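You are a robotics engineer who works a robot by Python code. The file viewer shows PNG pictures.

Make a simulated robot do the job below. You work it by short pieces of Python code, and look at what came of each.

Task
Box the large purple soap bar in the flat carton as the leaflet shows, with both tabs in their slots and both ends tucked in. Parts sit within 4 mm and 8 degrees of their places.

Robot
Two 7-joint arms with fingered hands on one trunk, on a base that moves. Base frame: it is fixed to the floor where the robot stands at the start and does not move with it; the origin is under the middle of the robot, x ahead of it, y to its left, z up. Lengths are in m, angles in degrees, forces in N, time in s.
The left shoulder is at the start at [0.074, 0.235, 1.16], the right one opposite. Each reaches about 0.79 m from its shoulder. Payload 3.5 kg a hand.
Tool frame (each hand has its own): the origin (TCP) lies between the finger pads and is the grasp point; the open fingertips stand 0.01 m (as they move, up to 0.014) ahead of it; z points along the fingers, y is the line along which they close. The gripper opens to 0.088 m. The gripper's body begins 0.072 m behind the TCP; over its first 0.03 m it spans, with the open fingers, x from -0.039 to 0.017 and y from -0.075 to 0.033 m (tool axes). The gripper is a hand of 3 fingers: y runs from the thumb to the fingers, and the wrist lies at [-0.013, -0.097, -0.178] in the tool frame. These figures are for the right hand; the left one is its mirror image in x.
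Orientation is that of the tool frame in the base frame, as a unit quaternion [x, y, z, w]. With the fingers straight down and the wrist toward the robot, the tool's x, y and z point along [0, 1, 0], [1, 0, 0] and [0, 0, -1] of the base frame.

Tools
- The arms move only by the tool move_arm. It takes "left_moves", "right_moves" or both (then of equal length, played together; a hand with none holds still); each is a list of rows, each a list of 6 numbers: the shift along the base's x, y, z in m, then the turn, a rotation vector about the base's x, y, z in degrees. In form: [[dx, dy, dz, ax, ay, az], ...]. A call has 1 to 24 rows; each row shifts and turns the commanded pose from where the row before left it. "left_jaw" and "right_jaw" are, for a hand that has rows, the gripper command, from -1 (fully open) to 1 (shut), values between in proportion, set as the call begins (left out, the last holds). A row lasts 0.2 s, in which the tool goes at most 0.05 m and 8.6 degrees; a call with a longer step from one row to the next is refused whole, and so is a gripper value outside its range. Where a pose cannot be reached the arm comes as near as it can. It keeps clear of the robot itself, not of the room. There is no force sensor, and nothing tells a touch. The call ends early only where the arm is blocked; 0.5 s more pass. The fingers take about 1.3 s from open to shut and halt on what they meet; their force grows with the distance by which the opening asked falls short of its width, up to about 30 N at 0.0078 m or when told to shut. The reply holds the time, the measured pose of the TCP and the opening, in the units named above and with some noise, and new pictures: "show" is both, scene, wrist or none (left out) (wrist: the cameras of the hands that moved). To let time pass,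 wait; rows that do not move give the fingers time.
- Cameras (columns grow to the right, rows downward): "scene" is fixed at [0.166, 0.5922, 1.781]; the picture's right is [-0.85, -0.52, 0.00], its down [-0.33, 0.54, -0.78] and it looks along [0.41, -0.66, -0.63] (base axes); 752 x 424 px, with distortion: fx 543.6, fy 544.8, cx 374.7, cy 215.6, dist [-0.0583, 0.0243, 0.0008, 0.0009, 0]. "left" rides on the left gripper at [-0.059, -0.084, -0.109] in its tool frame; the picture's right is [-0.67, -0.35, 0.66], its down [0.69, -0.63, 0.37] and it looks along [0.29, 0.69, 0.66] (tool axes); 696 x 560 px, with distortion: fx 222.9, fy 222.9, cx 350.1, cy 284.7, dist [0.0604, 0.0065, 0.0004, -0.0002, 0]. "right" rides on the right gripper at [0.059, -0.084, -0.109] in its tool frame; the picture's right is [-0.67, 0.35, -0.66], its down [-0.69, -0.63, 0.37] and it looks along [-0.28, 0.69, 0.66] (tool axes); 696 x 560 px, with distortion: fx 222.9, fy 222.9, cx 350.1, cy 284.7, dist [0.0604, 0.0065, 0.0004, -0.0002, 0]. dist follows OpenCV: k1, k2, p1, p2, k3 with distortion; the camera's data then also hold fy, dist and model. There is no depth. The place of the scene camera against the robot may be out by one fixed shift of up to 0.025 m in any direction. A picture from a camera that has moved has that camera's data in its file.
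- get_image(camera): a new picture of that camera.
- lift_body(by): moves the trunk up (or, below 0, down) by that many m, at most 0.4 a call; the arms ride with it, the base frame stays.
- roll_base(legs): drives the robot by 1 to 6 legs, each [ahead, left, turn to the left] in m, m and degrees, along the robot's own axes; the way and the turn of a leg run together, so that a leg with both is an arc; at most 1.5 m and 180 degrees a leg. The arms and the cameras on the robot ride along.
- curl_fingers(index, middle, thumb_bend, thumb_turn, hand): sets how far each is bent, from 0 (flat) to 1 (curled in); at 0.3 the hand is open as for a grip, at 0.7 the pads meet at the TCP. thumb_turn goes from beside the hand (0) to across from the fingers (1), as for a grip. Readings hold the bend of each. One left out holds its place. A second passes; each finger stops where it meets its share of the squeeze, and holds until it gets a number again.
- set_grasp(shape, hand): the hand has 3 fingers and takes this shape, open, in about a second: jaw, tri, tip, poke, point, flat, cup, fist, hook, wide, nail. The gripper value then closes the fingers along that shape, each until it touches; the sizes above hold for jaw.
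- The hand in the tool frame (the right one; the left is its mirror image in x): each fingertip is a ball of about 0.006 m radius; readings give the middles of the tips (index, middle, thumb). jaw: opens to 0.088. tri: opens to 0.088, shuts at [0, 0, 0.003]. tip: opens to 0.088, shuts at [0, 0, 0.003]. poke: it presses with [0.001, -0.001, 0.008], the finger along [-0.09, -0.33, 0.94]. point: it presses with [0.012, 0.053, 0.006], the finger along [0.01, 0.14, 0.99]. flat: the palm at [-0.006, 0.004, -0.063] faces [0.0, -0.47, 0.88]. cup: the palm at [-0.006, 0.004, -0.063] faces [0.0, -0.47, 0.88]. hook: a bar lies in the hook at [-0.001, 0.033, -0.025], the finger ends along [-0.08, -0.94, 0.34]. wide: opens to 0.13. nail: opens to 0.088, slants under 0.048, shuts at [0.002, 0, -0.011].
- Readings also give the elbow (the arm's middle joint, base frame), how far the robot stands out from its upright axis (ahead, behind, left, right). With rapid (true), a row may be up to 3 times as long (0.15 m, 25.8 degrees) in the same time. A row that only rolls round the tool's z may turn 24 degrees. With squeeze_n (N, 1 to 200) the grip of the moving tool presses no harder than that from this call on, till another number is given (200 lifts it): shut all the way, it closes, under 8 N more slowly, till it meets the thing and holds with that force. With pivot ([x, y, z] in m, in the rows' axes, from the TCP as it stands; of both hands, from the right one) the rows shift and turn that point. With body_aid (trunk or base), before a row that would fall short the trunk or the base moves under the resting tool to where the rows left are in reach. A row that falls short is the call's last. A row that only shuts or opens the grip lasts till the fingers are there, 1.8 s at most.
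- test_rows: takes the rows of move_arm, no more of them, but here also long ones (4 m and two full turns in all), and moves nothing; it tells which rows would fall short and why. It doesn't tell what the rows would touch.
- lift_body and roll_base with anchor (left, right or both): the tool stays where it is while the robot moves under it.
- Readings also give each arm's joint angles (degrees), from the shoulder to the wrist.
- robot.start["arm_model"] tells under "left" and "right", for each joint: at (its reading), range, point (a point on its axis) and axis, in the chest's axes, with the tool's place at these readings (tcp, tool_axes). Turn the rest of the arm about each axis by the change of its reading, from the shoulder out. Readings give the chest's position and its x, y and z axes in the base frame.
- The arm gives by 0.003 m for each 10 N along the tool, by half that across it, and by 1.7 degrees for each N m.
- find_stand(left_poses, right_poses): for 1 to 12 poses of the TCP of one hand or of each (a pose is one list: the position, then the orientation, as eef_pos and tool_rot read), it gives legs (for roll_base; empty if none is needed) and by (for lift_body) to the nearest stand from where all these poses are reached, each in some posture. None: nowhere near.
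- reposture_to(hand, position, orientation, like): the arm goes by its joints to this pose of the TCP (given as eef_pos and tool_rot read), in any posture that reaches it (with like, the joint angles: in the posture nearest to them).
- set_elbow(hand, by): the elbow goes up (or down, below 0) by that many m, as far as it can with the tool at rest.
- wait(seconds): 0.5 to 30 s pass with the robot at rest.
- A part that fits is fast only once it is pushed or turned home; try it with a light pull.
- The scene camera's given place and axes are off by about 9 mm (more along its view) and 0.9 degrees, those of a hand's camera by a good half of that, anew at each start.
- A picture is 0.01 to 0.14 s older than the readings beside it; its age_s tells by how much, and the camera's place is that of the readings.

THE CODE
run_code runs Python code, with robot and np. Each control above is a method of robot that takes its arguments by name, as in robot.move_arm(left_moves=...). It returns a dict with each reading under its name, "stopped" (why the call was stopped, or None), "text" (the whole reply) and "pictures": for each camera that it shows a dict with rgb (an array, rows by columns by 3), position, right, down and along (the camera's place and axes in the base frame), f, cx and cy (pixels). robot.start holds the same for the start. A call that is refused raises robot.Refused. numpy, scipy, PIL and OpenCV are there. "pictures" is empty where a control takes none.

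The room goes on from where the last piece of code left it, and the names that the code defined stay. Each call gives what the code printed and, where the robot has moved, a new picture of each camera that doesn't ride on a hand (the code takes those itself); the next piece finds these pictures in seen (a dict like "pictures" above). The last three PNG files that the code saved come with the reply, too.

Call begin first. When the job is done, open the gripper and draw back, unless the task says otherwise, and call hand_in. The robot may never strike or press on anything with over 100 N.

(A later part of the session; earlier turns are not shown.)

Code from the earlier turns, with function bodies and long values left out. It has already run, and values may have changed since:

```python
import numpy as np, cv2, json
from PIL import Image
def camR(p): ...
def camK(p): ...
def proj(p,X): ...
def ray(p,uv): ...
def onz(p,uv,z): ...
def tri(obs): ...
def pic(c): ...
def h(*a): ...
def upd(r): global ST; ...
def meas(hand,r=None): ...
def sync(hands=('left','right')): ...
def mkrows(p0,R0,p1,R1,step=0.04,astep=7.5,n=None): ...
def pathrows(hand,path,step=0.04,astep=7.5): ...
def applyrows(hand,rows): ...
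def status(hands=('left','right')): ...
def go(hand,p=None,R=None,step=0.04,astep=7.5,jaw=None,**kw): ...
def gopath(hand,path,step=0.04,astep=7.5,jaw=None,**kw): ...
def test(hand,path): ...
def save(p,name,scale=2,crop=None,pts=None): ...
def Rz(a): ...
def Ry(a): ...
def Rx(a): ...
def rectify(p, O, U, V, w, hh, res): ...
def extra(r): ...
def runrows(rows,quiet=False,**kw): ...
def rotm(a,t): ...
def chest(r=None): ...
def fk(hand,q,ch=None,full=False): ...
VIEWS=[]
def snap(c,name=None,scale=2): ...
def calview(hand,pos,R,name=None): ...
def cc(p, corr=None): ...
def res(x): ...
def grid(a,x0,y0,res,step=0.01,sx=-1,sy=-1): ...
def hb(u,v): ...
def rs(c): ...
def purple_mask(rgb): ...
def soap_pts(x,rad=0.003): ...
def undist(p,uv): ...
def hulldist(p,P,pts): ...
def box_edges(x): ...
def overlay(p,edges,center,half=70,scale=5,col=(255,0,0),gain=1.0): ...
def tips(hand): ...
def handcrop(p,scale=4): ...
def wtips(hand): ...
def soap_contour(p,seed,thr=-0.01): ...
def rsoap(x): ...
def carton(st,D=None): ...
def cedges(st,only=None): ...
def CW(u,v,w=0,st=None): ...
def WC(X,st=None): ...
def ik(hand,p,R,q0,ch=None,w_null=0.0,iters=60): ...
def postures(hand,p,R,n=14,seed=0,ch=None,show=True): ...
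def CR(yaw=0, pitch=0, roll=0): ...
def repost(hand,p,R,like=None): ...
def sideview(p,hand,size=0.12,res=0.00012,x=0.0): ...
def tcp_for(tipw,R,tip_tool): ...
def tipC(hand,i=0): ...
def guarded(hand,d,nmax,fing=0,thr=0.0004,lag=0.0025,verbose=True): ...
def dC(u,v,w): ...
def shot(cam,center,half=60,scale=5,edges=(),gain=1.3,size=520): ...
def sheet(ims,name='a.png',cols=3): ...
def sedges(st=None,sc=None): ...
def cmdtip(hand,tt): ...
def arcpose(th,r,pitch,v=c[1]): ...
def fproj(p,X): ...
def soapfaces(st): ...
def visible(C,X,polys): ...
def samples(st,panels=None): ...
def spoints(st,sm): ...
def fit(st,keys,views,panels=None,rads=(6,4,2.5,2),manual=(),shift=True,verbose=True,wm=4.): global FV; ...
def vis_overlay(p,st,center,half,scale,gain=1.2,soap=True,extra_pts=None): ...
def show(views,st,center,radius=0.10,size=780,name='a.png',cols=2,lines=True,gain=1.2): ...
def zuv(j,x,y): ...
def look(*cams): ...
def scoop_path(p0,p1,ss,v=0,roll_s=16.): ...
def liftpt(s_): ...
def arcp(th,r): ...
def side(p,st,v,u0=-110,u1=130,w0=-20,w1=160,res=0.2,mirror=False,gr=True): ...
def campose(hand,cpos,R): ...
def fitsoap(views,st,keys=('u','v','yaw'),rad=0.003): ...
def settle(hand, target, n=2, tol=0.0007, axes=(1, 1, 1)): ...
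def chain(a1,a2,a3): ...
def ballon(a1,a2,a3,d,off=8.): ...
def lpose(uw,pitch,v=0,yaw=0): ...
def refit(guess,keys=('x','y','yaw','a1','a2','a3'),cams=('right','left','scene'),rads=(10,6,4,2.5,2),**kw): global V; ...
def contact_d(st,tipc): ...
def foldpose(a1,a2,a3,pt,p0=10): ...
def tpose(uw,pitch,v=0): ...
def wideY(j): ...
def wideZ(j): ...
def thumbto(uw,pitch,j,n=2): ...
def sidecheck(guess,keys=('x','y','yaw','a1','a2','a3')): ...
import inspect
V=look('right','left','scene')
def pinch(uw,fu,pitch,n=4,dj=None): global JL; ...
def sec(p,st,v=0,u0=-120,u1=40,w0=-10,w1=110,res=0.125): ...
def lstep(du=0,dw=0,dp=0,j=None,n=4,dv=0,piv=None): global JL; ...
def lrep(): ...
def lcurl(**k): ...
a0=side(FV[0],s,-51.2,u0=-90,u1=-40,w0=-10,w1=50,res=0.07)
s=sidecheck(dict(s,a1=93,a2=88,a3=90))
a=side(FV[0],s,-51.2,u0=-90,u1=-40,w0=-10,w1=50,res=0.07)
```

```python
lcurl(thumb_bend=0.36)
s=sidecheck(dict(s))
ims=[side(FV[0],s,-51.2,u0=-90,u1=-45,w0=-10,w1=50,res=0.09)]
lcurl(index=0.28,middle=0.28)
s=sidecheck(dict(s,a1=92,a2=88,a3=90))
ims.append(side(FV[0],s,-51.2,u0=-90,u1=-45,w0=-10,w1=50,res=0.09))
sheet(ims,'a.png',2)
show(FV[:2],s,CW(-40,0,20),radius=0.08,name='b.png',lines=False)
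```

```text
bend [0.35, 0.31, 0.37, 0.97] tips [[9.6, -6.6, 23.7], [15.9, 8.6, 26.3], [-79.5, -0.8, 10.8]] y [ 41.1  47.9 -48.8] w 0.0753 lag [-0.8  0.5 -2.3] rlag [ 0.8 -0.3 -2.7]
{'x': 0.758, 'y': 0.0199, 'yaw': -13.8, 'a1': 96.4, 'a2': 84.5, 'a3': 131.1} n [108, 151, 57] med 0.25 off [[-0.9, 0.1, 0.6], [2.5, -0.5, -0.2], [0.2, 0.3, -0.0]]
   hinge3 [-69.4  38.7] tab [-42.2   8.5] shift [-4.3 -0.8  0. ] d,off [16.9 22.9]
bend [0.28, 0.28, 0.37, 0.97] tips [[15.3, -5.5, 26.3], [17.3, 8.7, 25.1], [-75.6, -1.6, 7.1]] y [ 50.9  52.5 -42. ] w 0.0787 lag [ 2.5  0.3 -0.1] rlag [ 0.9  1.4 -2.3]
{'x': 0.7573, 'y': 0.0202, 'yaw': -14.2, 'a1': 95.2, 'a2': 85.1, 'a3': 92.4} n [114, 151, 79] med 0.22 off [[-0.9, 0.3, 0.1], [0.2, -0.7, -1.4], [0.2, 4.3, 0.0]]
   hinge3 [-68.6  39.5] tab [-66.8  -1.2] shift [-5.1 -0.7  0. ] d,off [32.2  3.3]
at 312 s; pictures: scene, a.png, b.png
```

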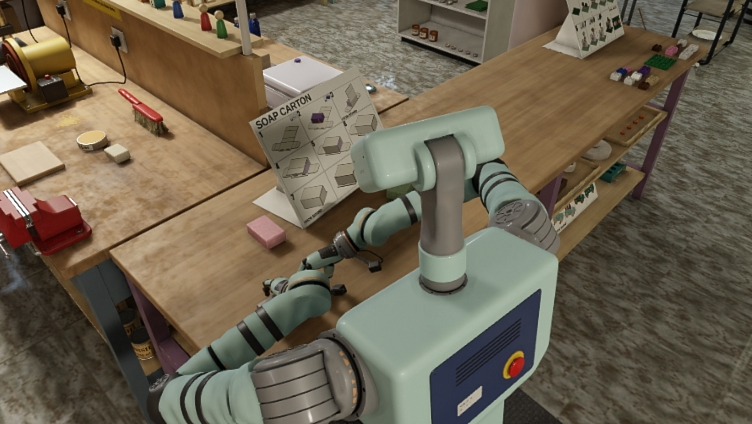

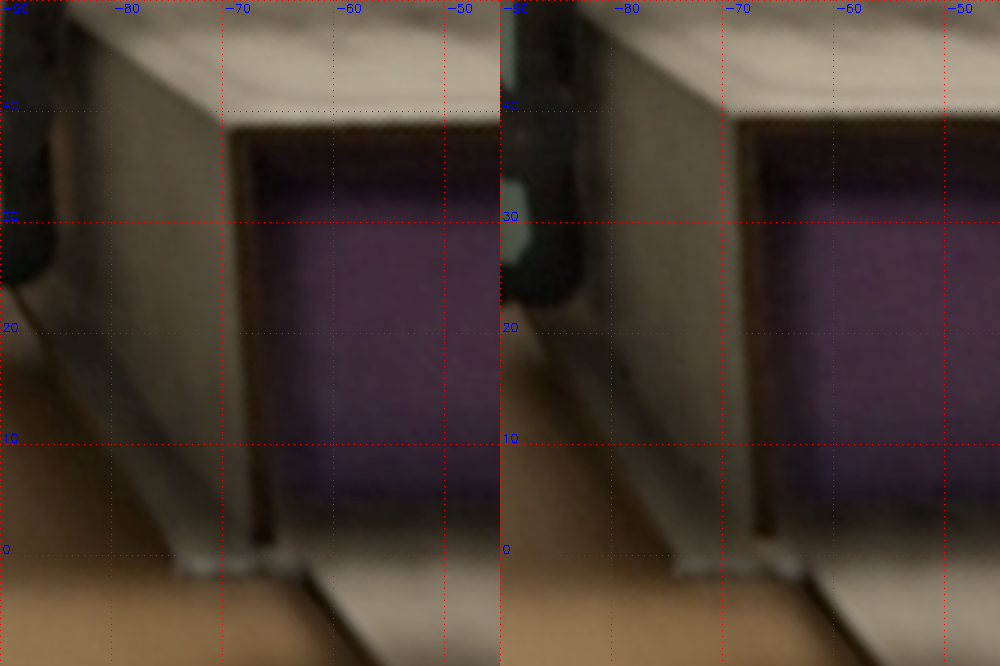

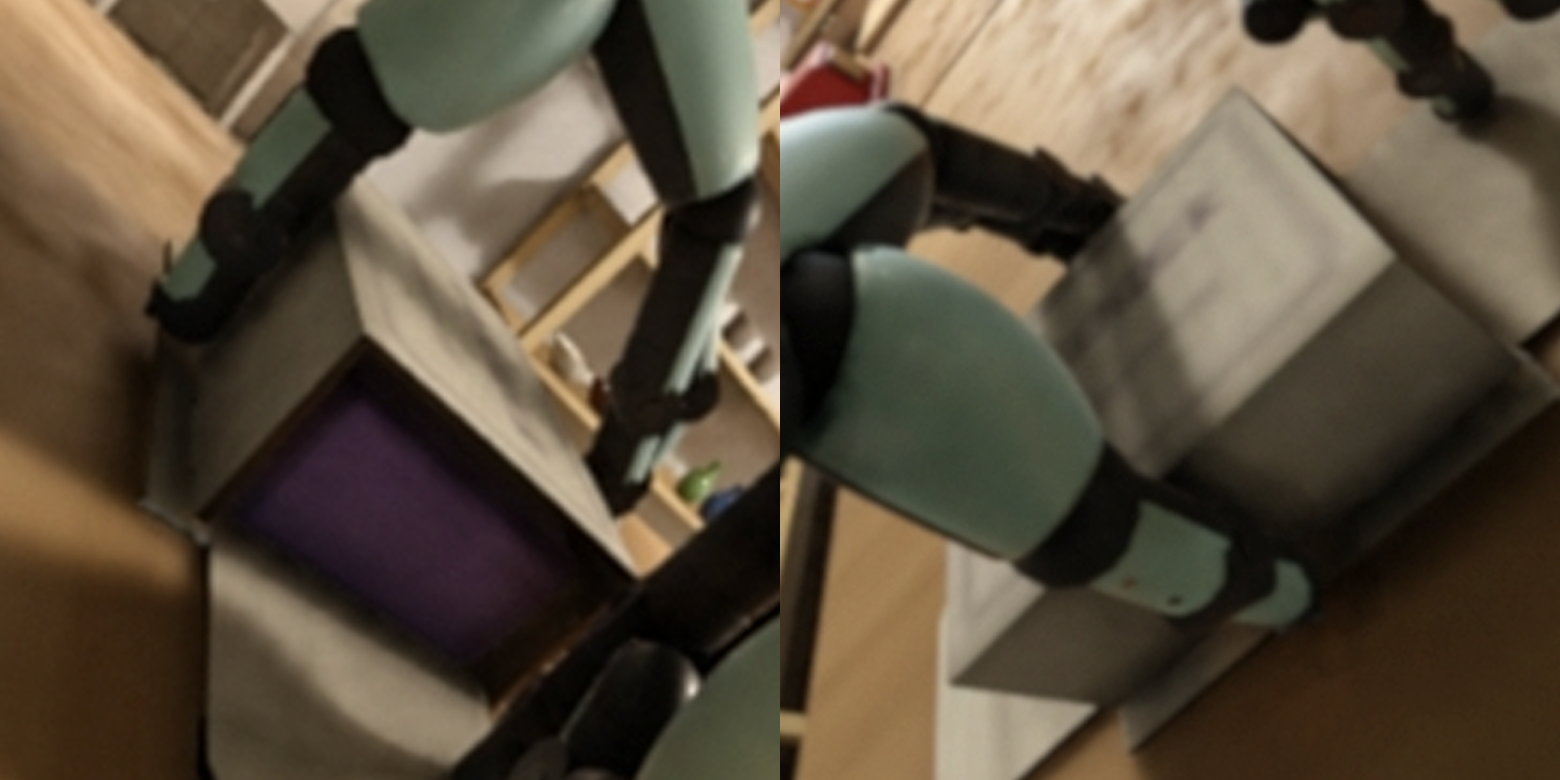

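```python
lcurl(index=0.22,middle=0.22,thumb_bend=0.28)
lcurl(index=0.15,middle=0.15,thumb_bend=0.2)
s=sidecheck(dict(s,a1=90,a2=90,a3=88))
Image.fromarray(side(FV[0],s,-51.2,u0=-90,u1=10,w0=-10,w1=50,res=0.09)).save('a.png')
show(FV[:2],s,CW(-40,0,20),radius=0.08,name='b.png',lines=False)
```

```text
bend [0.2, 0.22, 0.33, 0.99] tips [[24.3, -6.5, 32.4], [25.5, 8.4, 28.9], [-76.2, 2.8, 7.0]] y [ 60.6  61.1 -42.9] w 0.0889 lag [ 2.2  0.4 -0.2] rlag [ 0.9  1.5 -2. ]
bend [0.15, 0.15, 0.33, 1.0] tips [[27.7, -7.8, 36.0], [34.6, 7.8, 34.8], [-76.2, 4.4, 8.1]] y [ 64.5  71.  -42.8] w 0.0943 lag [ 2.1  0.5 -0.1] rlag [ 0.8  1.6 -2.3]
{'x': 0.7578, 'y': 0.0205, 'yaw': -14.0, 'a1': 96.2, 'a2': 83.9, 'a3': 88.0} n [53, 95, 89] med 0.23 off [[-0.0, 0.2, 0.1], [-0.1, -0.3, -0.4], [0.2, 6.9, 0.1]]
   hinge3 [-69.3  39.6] tab [-70.7  -1. ] shift [-4.6 -0.3  0. ] d,off [31.5  0.8]
at 315 s; pictures: scene, a.png, b.png
```

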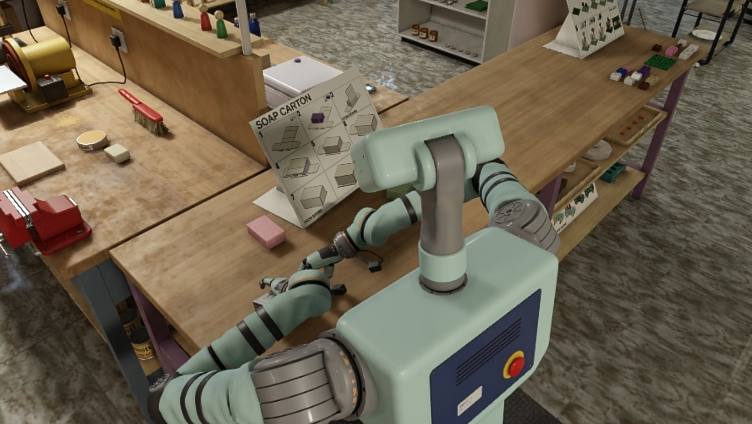

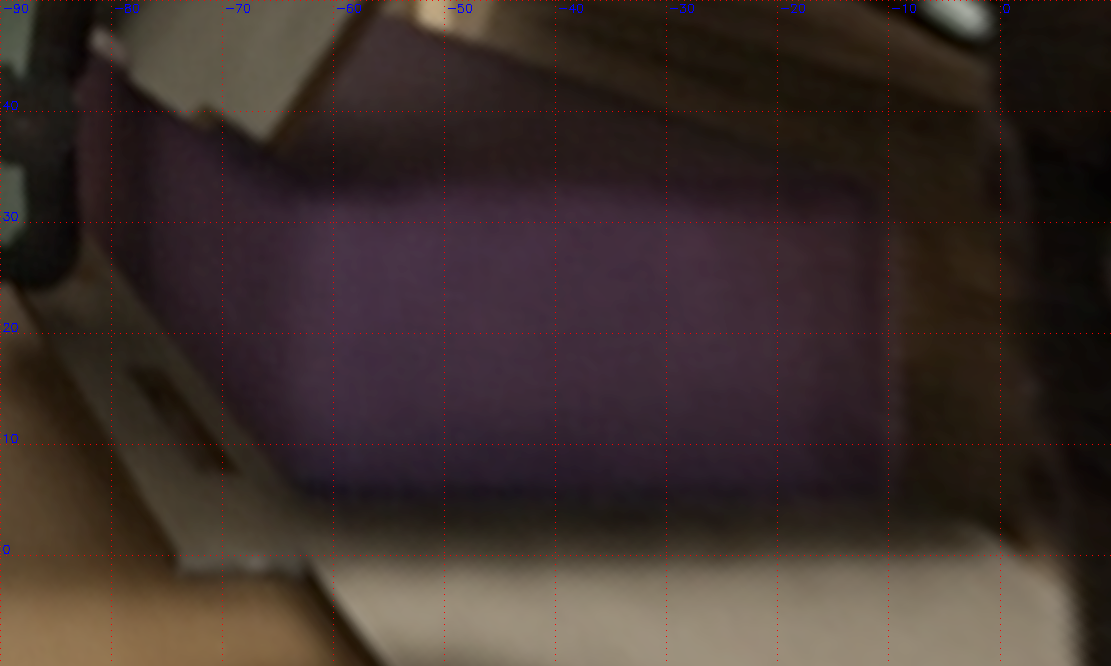

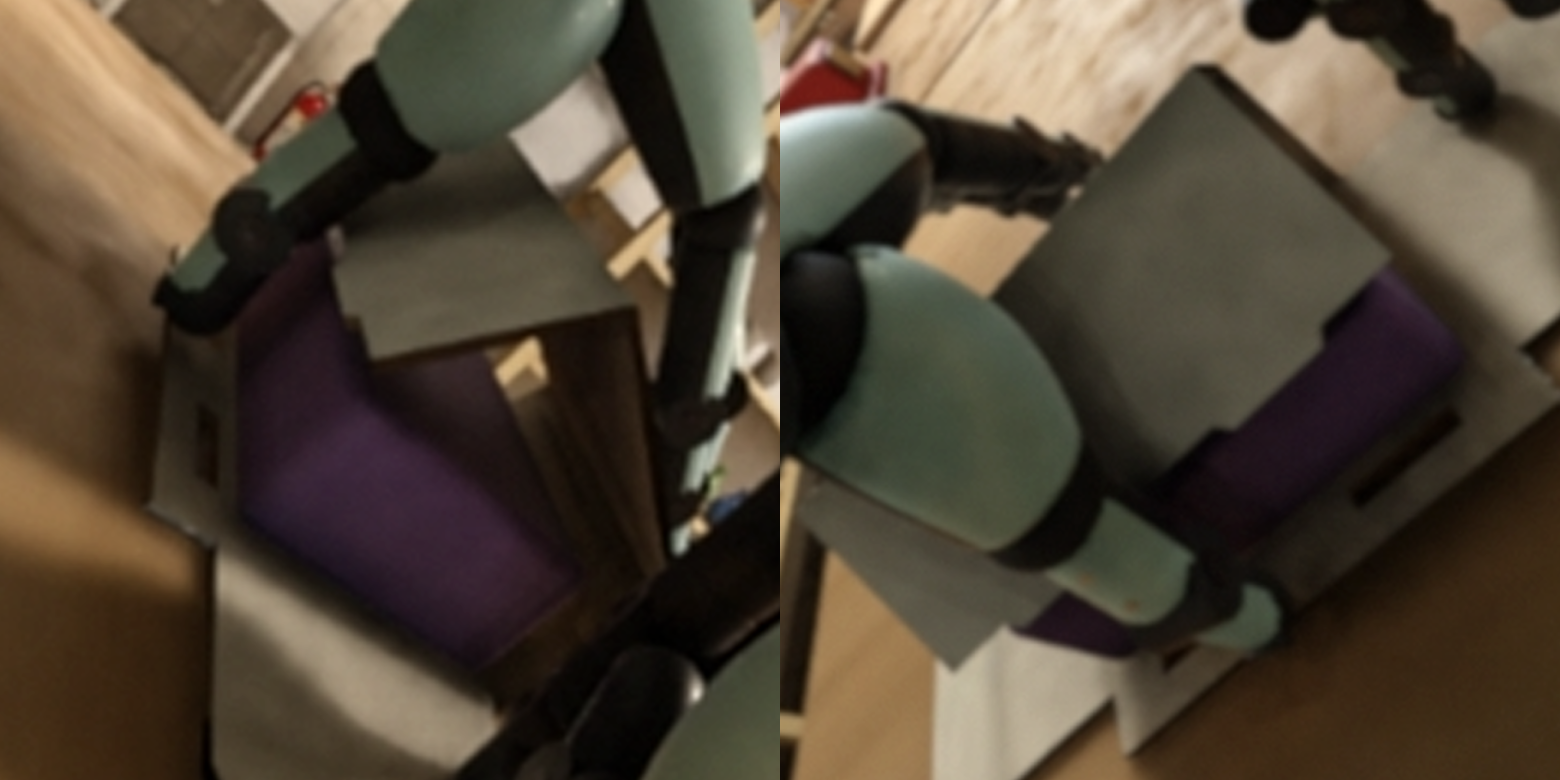

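```python
s2=sidecheck(dict(s,a1=68,a2=62,a3=100))
s2=fit(s2,['x','y','yaw','a1','a2','a3'],V,rads=(14,10,6,4,2.5,2))
show(FV,s2,CW(-30,0,30),radius=0.10,name='b.png',lines=True)
import glob,os
print(sorted(glob.glob('*.png'),key=os.path.getmtime)[:60], len(VIEWS))
```

```text
{'x': 0.7592, 'y': 0.0206, 'yaw': -14.4, 'a1': 82.1, 'a2': 45.9, 'a3': 116.8} n [87, 95, 83] med 0.23 off [[-0.0, 0.5, 0.6], [2.0, -0.3, -0.5], [-0.2, -0.1, -0.1]]
   hinge3 [-33.9  92.1] tab [-51.2  55.2] shift [-3.3  0.2  0. ] d,off [92.4 -0.7]
{'x': 0.7592, 'y': 0.0206, 'yaw': -14.4, 'a1': 83.5, 'a2': 44.3, 'a3': 111.0} n [84, 98, 78] med 0.23 off [[0.1, 0.4, 0.6], [2.0, -0.3, -0.4], [-0.4, -0.1, -0.2]]
['scene.png', 'right.png', 'left.png', 'c.png', 'a.png', 'b.png'] 207
at 315 s; pictures: b.png
```

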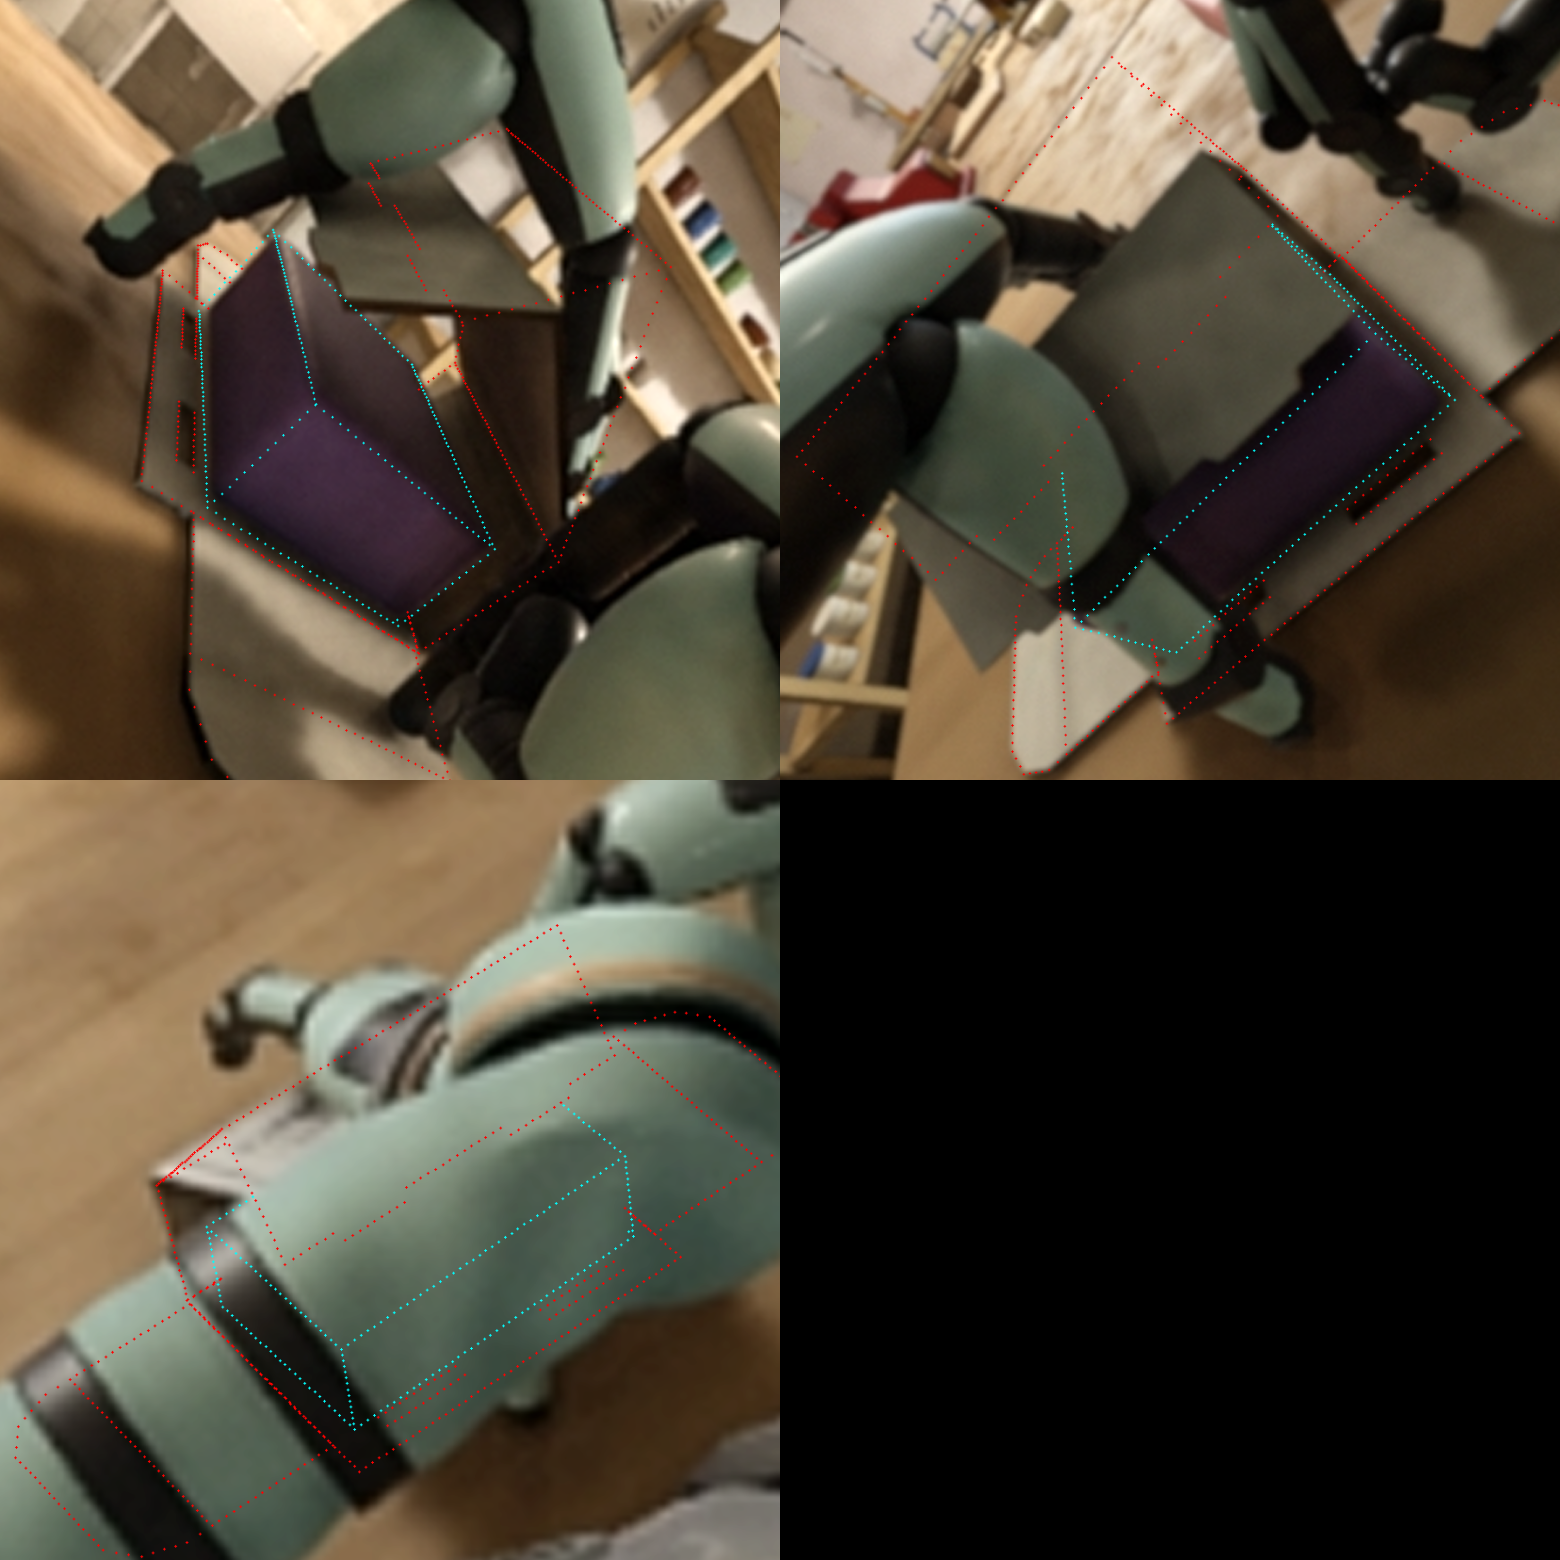

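```python
best=None
for g in [(70,83,82),(76,75,84)]:
    s2=fit(dict(s2,a1=g[0],a2=g[1],a3=g[2]),['x','y','yaw','a1','a2','a3'],V,rads=(10,6,4,2.5,2))
show(FV,s2,CW(-30,0,30),radius=0.10,name='b.png',lines=True)
print(chain(s2['a1'],s2['a2'],s2['a3']))
Image.fromarray(sec(FV[0],s2)).save('a.png')
```

```text
{'x': 0.759, 'y': 0.0204, 'yaw': -14.4, 'a1': 74.7, 'a2': 73.5, 'a3': 89.6} n [96, 138, 103] med 0.22 off [[-0.3, 0.3, 0.7], [1.6, -1.0, -0.5], [-0.0, 0.1, -0.0]]
{'x': 0.7581, 'y': 0.0204, 'yaw': -14.5, 'a1': 71.9, 'a2': 76.2, 'a3': 73.0} n [108, 153, 104] med 0.24 off [[-0.5, 0.5, 0.3], [0.4, -1.1, -0.1], [0.0, -0.0, 0.1]]
[[  1.5      0.    ]
 [ 13.9552  38.0114]
 [-42.4767  73.1923]
 [-70.9226  48.4511]]
at 315 s; pictures: b.png, a.png
```

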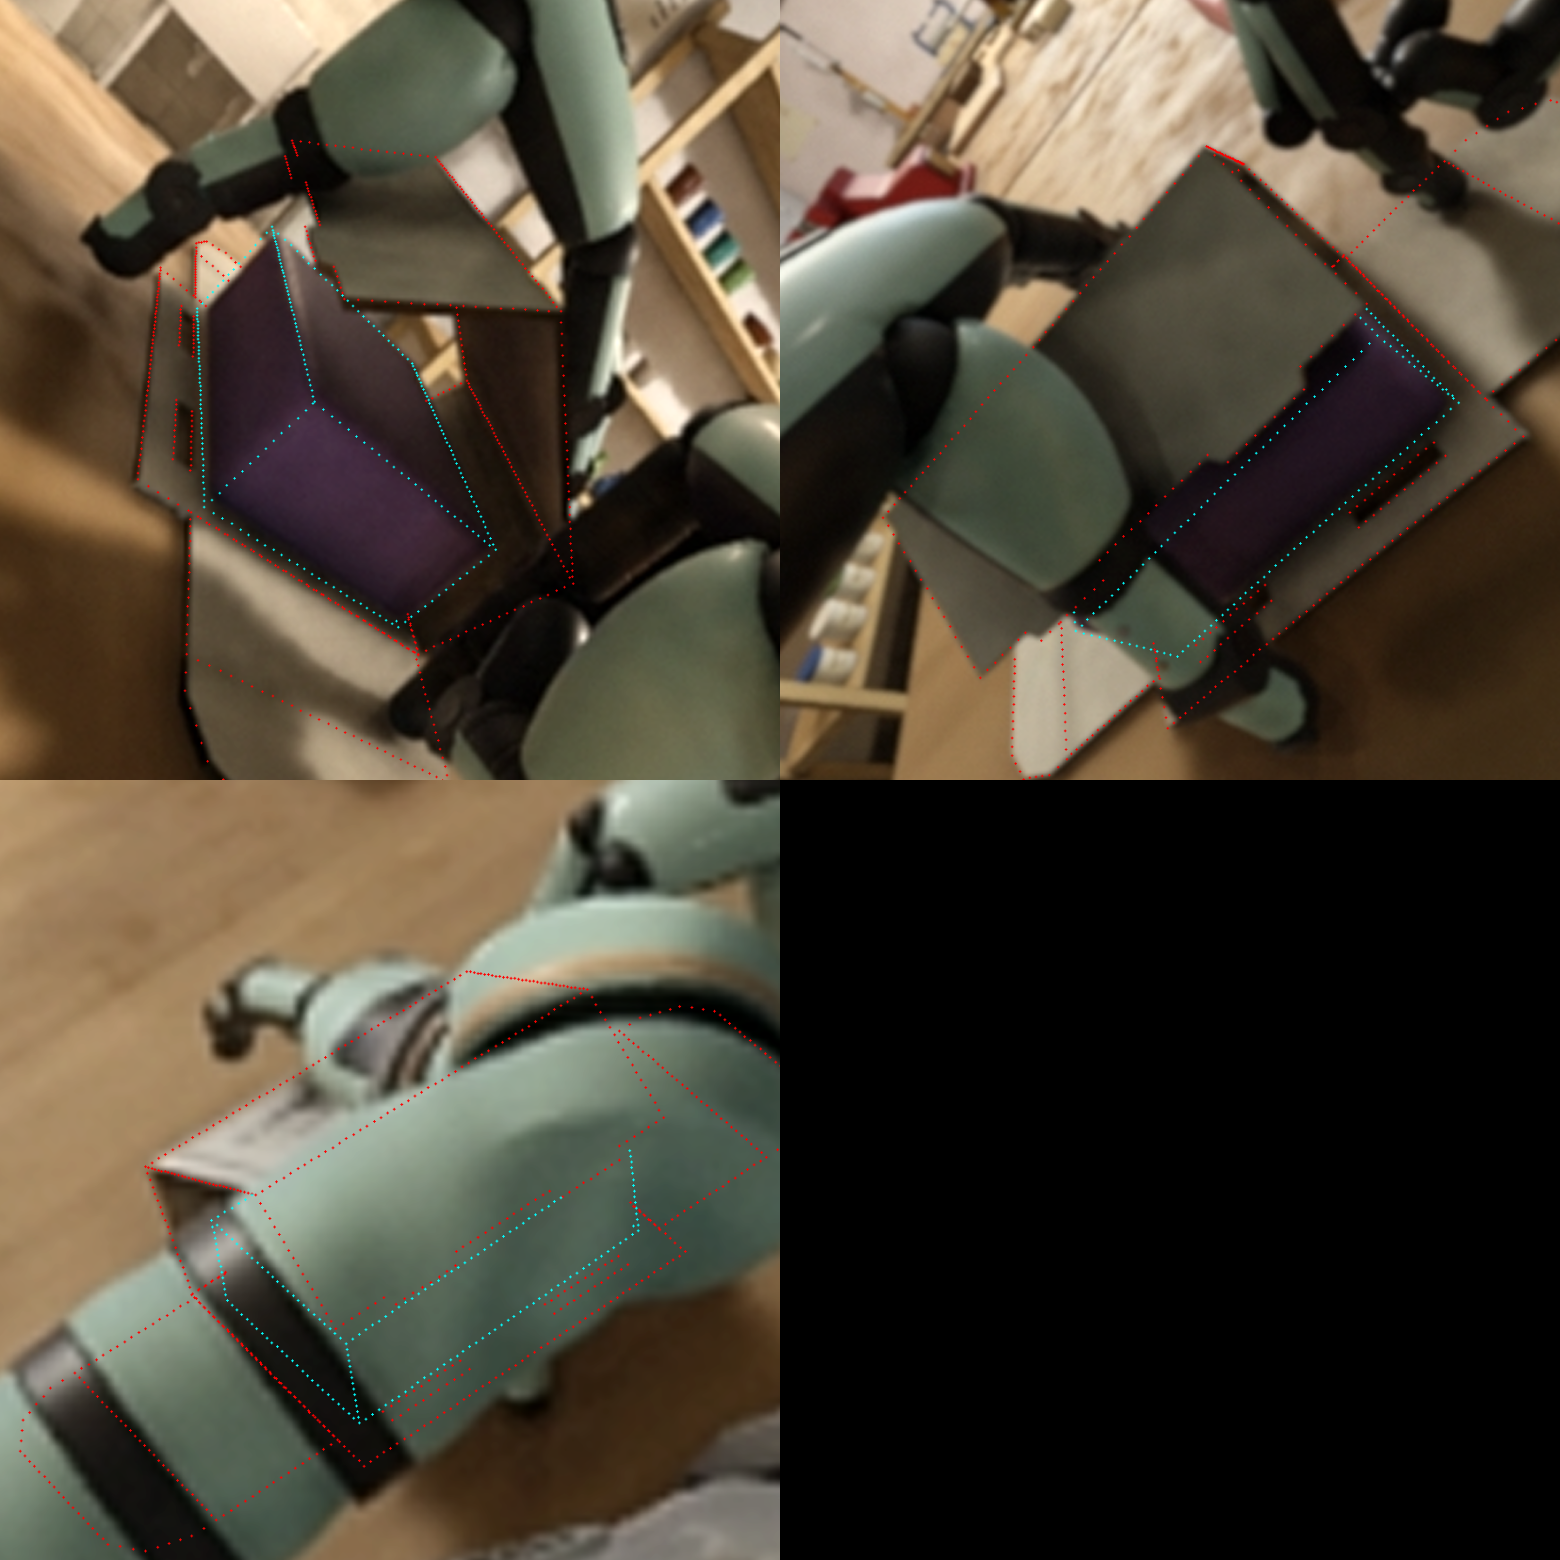

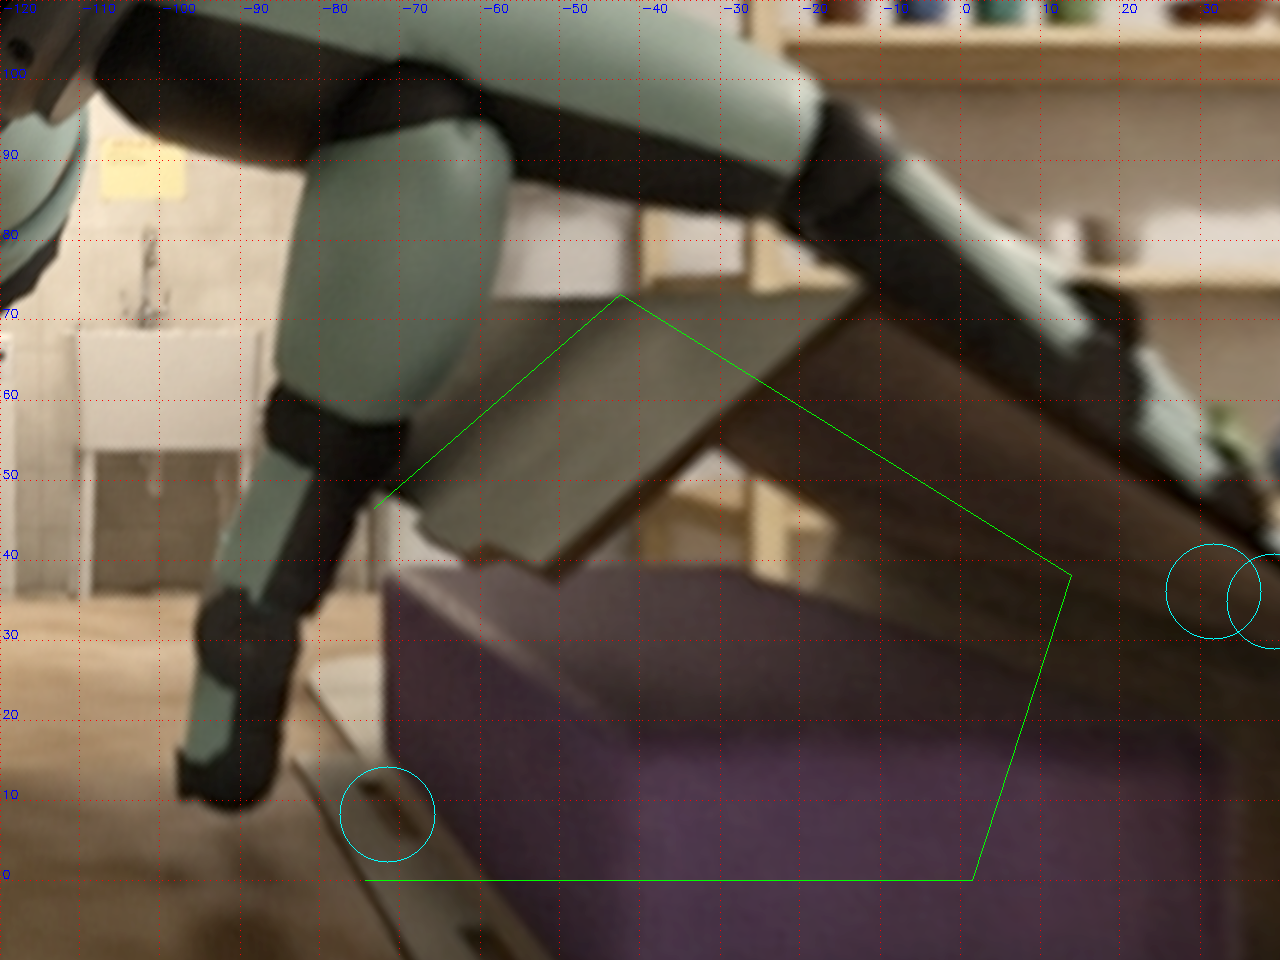

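```python
c=np.array([0.90,-0.32,0.99]);L=[]
for i,p in enumerate(VIEWS):
    d=c-p['position'];z=d@p['along']
    if z>0.05:
        u,v=proj(p,c)[0];H,W=p['rgb'].shape[:2]
        if 60<u<W-60 and 60<v<H-60: L.append((p['f']/np.linalg.norm(d),i,p['cam'],int(u),int(v)))
L.sort(reverse=True);print(L[:20])
ims=[cv2.resize(VIEWS[i]['rgb'],(696,560)) for _,i,*_ in L[:6]]
sheet(ims,'a.png',3)
```

```text
[(np.float64(803.9620604114432), 118, 'right', 626, 437), (np.float64(803.5763519968689), 115, 'right', 625, 437), (np.float64(719.4292889604039), 6, 'right', 263, 62), (np.float64(686.558203636513), 130, 'right', 601, 422), (np.float64(686.1049901045849), 66, 'right', 577, 441), (np.float64(685.1795591872952), 72, 'right', 580, 441), (np.float64(685.0906519355624), 80, 'right', 579, 440), (np.float64(684.9601210159482), 85, 'right', 579, 441), (np.float64(684.666206472022), 75, 'right', 579, 441), (np.float64(684.6431785810663), 78, 'right', 579, 441), (np.float64(684.6101749126299), 83, 'right', 579, 440), (np.float64(682.8533296099099), 69, 'right', 576, 440), (np.float64(640.22068251698), 33, 'right', 558, 361), (np.float64(623.2169612372023), 19, 'right', 575, 197), (np.float64(609.8140764861671), 1, 'right', 521, 351), (np.float64(601.2190538290332), 4, 'right', 558, 319), (np.float64(596.9617451779396), 5, 'right', 563, 366), (np.float64(573.5141157475543), 18, 'right', 336, 162), (np.float64(573.5141157475543), 17, 'right', 336, 162), (np.float64(573.5141157475543), 16, 'right', 336, 162)]
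at 315 s; pictures: none, as the robot has not moved
```

```python
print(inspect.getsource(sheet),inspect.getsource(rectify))
ims=[]
for i in [1,4,5,19]:
    p=VIEWS[i];u,v=proj(p,c)[0];u=int(u);v=int(v)
    a=np.pad(p['rgb'],((200,200),(200,200),(0,0)))[v+200-130:v+200+130,u+200-130:u+200+130]
    ims.append(cv2.resize(a,(780,780),interpolation=cv2.INTER_CUBIC))
sheet(ims,'a.png',2)
```

```text
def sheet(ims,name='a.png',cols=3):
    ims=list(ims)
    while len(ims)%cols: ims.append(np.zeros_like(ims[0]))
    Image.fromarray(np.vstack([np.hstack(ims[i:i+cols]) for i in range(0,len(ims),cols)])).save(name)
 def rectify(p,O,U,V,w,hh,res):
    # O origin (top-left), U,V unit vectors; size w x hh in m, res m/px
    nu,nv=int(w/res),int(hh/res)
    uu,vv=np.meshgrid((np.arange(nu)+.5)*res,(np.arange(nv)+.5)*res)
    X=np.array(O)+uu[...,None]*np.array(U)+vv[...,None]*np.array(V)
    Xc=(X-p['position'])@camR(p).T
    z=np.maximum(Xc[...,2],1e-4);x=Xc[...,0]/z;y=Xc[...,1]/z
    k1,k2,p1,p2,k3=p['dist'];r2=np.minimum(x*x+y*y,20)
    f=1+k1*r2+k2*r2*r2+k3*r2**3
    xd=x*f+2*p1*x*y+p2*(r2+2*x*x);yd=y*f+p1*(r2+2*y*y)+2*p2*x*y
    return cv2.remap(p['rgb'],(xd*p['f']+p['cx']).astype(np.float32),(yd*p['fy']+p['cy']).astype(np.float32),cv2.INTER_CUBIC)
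at 315 s; pictures: a.png
```

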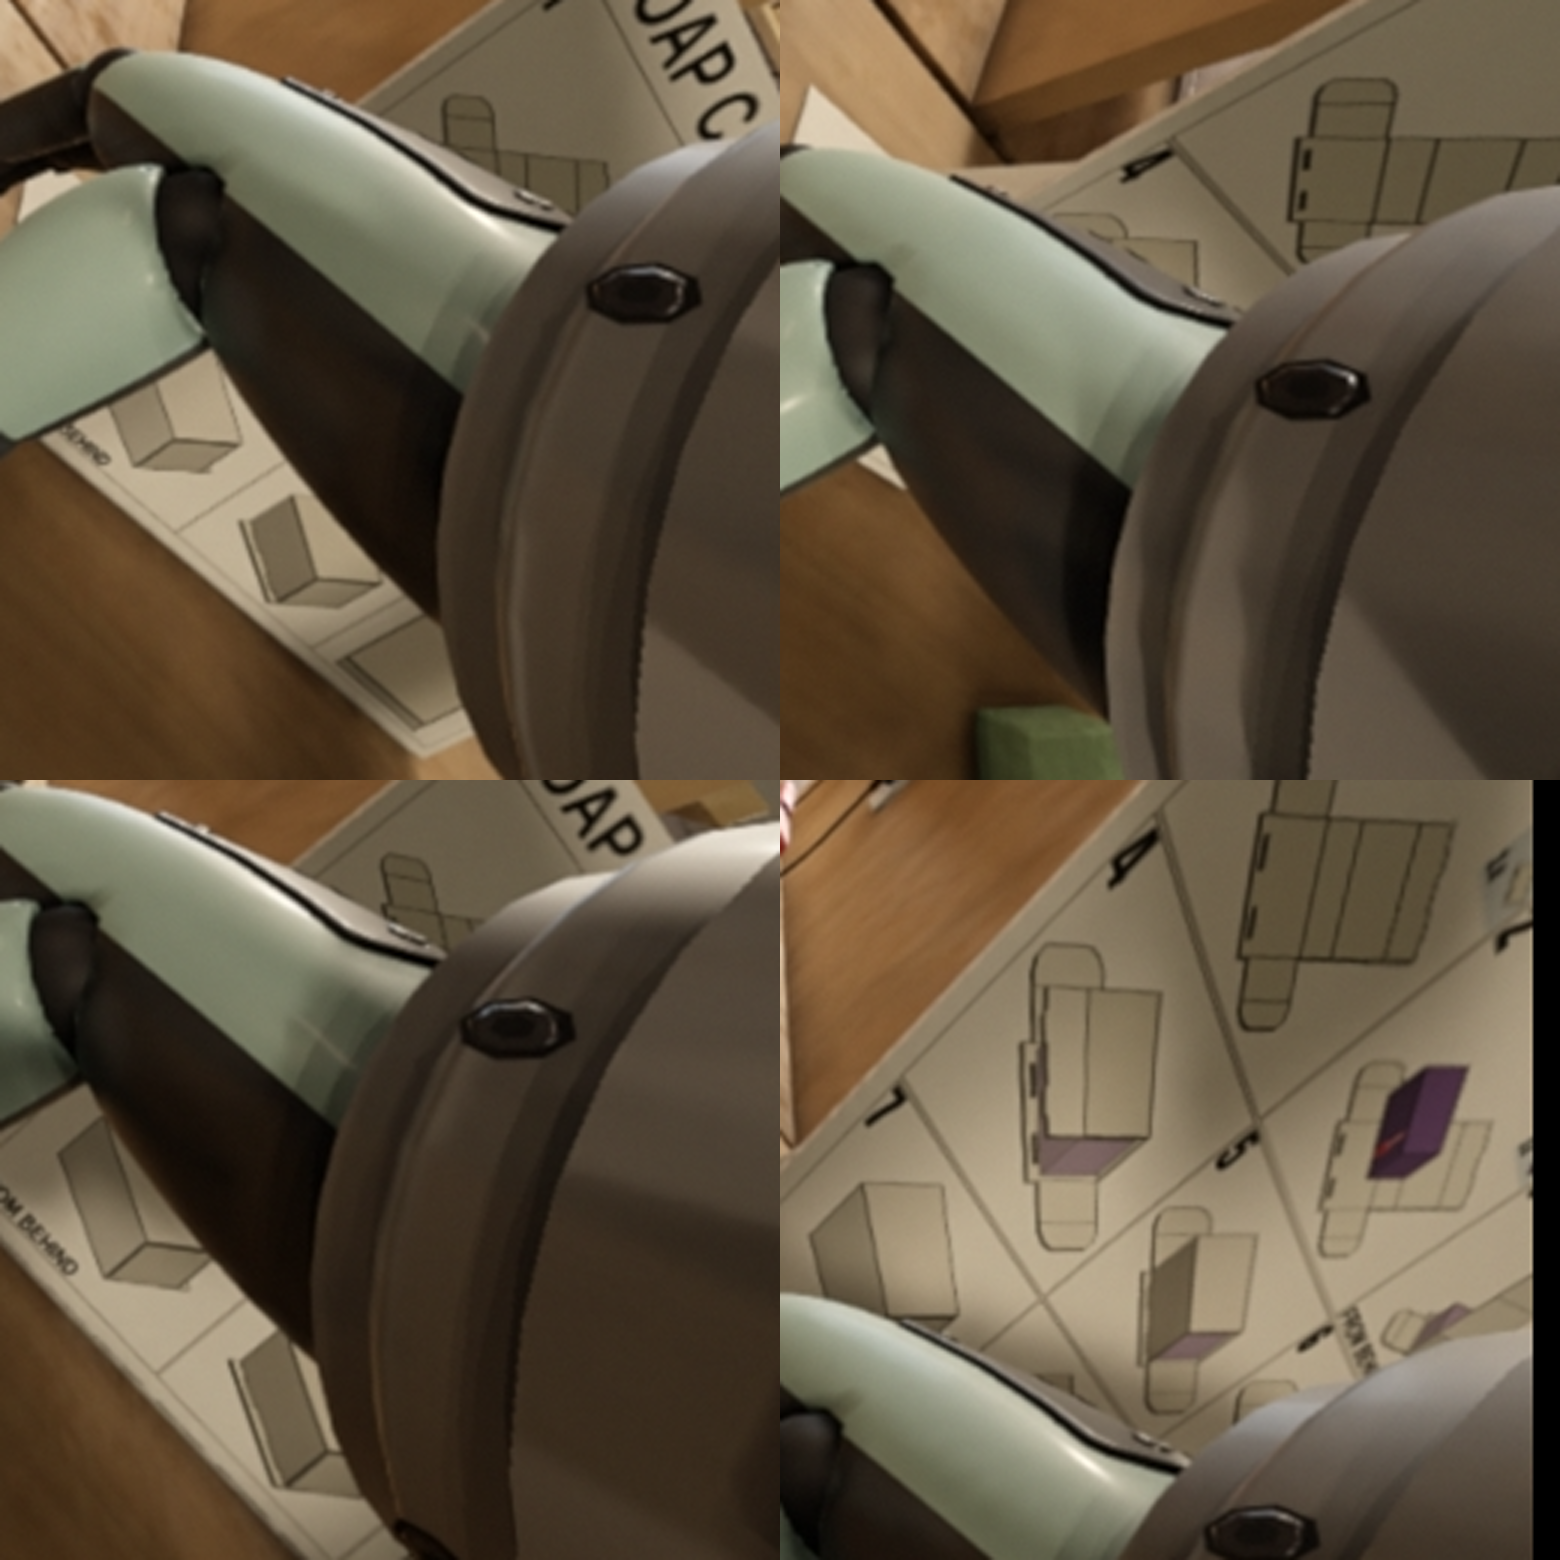

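```python
upd(robot.wait(seconds=0.5));lrep()
CS=dict(s2);s=dict(s2)
print(np.round(WC(wtips('left')),1),np.round(tipC('right'),1))
lstep(du=-3,dw=2,dp=6,piv=(33,0,35))
lstep(dw=6,dp=12,piv=(30,0,37))
s=sidecheck(dict(s))
Image.fromarray(sec(FV[0],s,w1=130,u1=50,res=0.15)).save('a.png')
```

```text
bend [0.15, 0.15, 0.34, 1.0] tips [[29.0, -5.8, 36.7], [35.9, 9.8, 35.5], [-82.1, 9.7, 9.3]] y [ 64.5  71.  -49.8] w 0.1016 lag [ 0.8 -1.5 -0.8] rlag [-0.2  0.3 -3.9]
[[ 33.   -7.   36.7]
 [ 40.6   8.2  35.5]
 [-77.2  13.5   9.3]] [-13.  -80.2   6.1]
j -0.09 tips [[30.3, -8.6, 38.8], [36.9, 6.7, 36.5], [-82.2, 6.9, 22.2]] y [ 65.3  71.  -48.8] cmd 41.2 w 0.1 lag [ 1.4  0.1 -0.6]
j -0.09 tips [[30.7, -9.9, 44.4], [36.7, 5.4, 40.9], [-82.8, 5.6, 51.5]] y [ 65.3  71.  -48.8] cmd 41.2 w 0.1 lag [ 1.2  1.4 -0.6]
{'x': 0.7589, 'y': 0.019, 'yaw': -14.5, 'a1': 79.5, 'a2': 63.5, 'a3': 88.3} n [99, 102, 164] med 0.25 off [[-0.8, -0.0, -0.1], [0.3, -1.5, -0.1], [0.1, 0.4, -0.0]]
   hinge3 [-44.3  79.4] tab [-69.7  47.6] shift [ 1.1 -1.2  0. ] d,off [46.5 13.4]
at 318 s; pictures: scene, a.png
```

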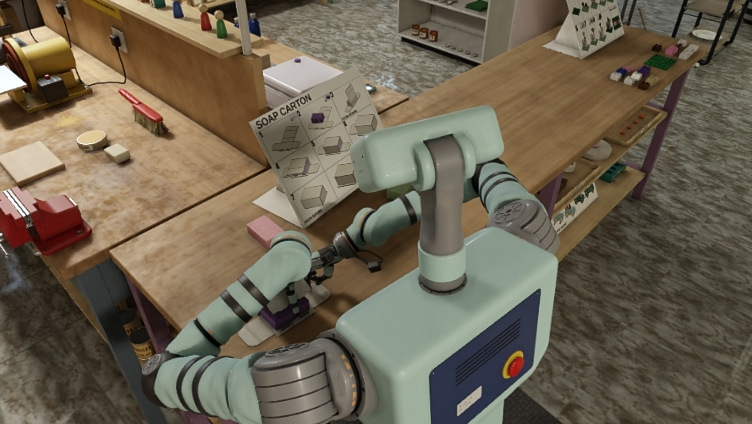

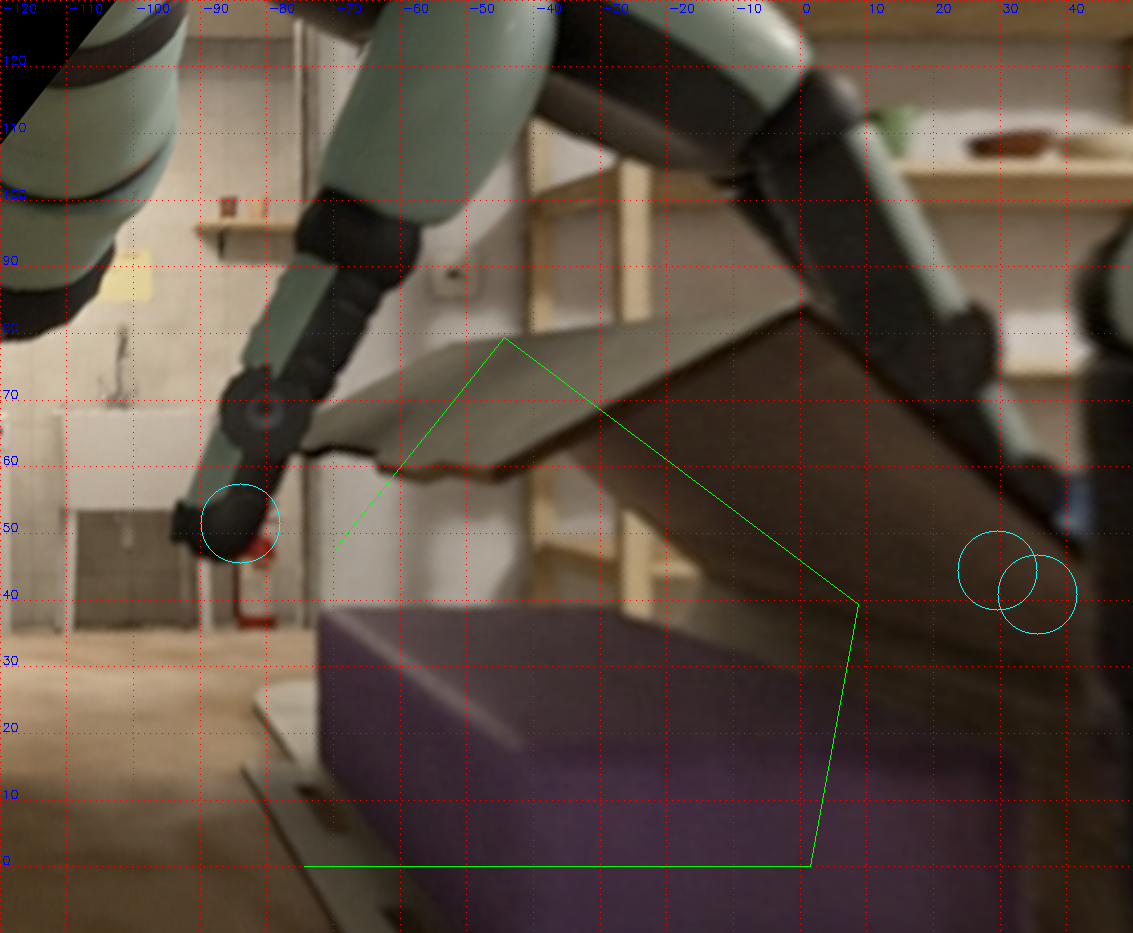

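```python
upd(robot.set_grasp(shape='wide',hand='left'));JL=-1
lrep()
s=sidecheck(dict(s,a1=72,a2=68,a3=65))
Image.fromarray(sec(FV[0],s,w1=130,u1=50,res=0.15)).save('a.png')
show(FV,s,CW(-30,0,30),radius=0.10,name='b.png',lines=True)
```

```text
bend [0.15, 0.15, 0.0, 1.0] tips [[34.3, -6.2, 49.9], [37.6, 7.6, 48.3], [-102.2, 6.0, 64.5]] y [ 69.   71.9 -68.6] w 0.1257 lag [ 2.  -0.3 -1. ] rlag [ 2.5  0.7 -3.4]
{'x': 0.7583, 'y': 0.0192, 'yaw': -14.6, 'a1': 69.2, 'a2': 69.3, 'a3': 72.5} n [118, 177, 166] med 0.23 off [[-1.8, 0.1, 0.5], [0.6, -0.6, -2.7], [-0.1, 0.3, -0.1]]
   hinge3 [-34.2  81.4] tab [-69.   60.4] shift [ 0.4 -1.1  0. ] d,off [67.4 20.9]
at 319 s; pictures: scene, a.png, b.png
```

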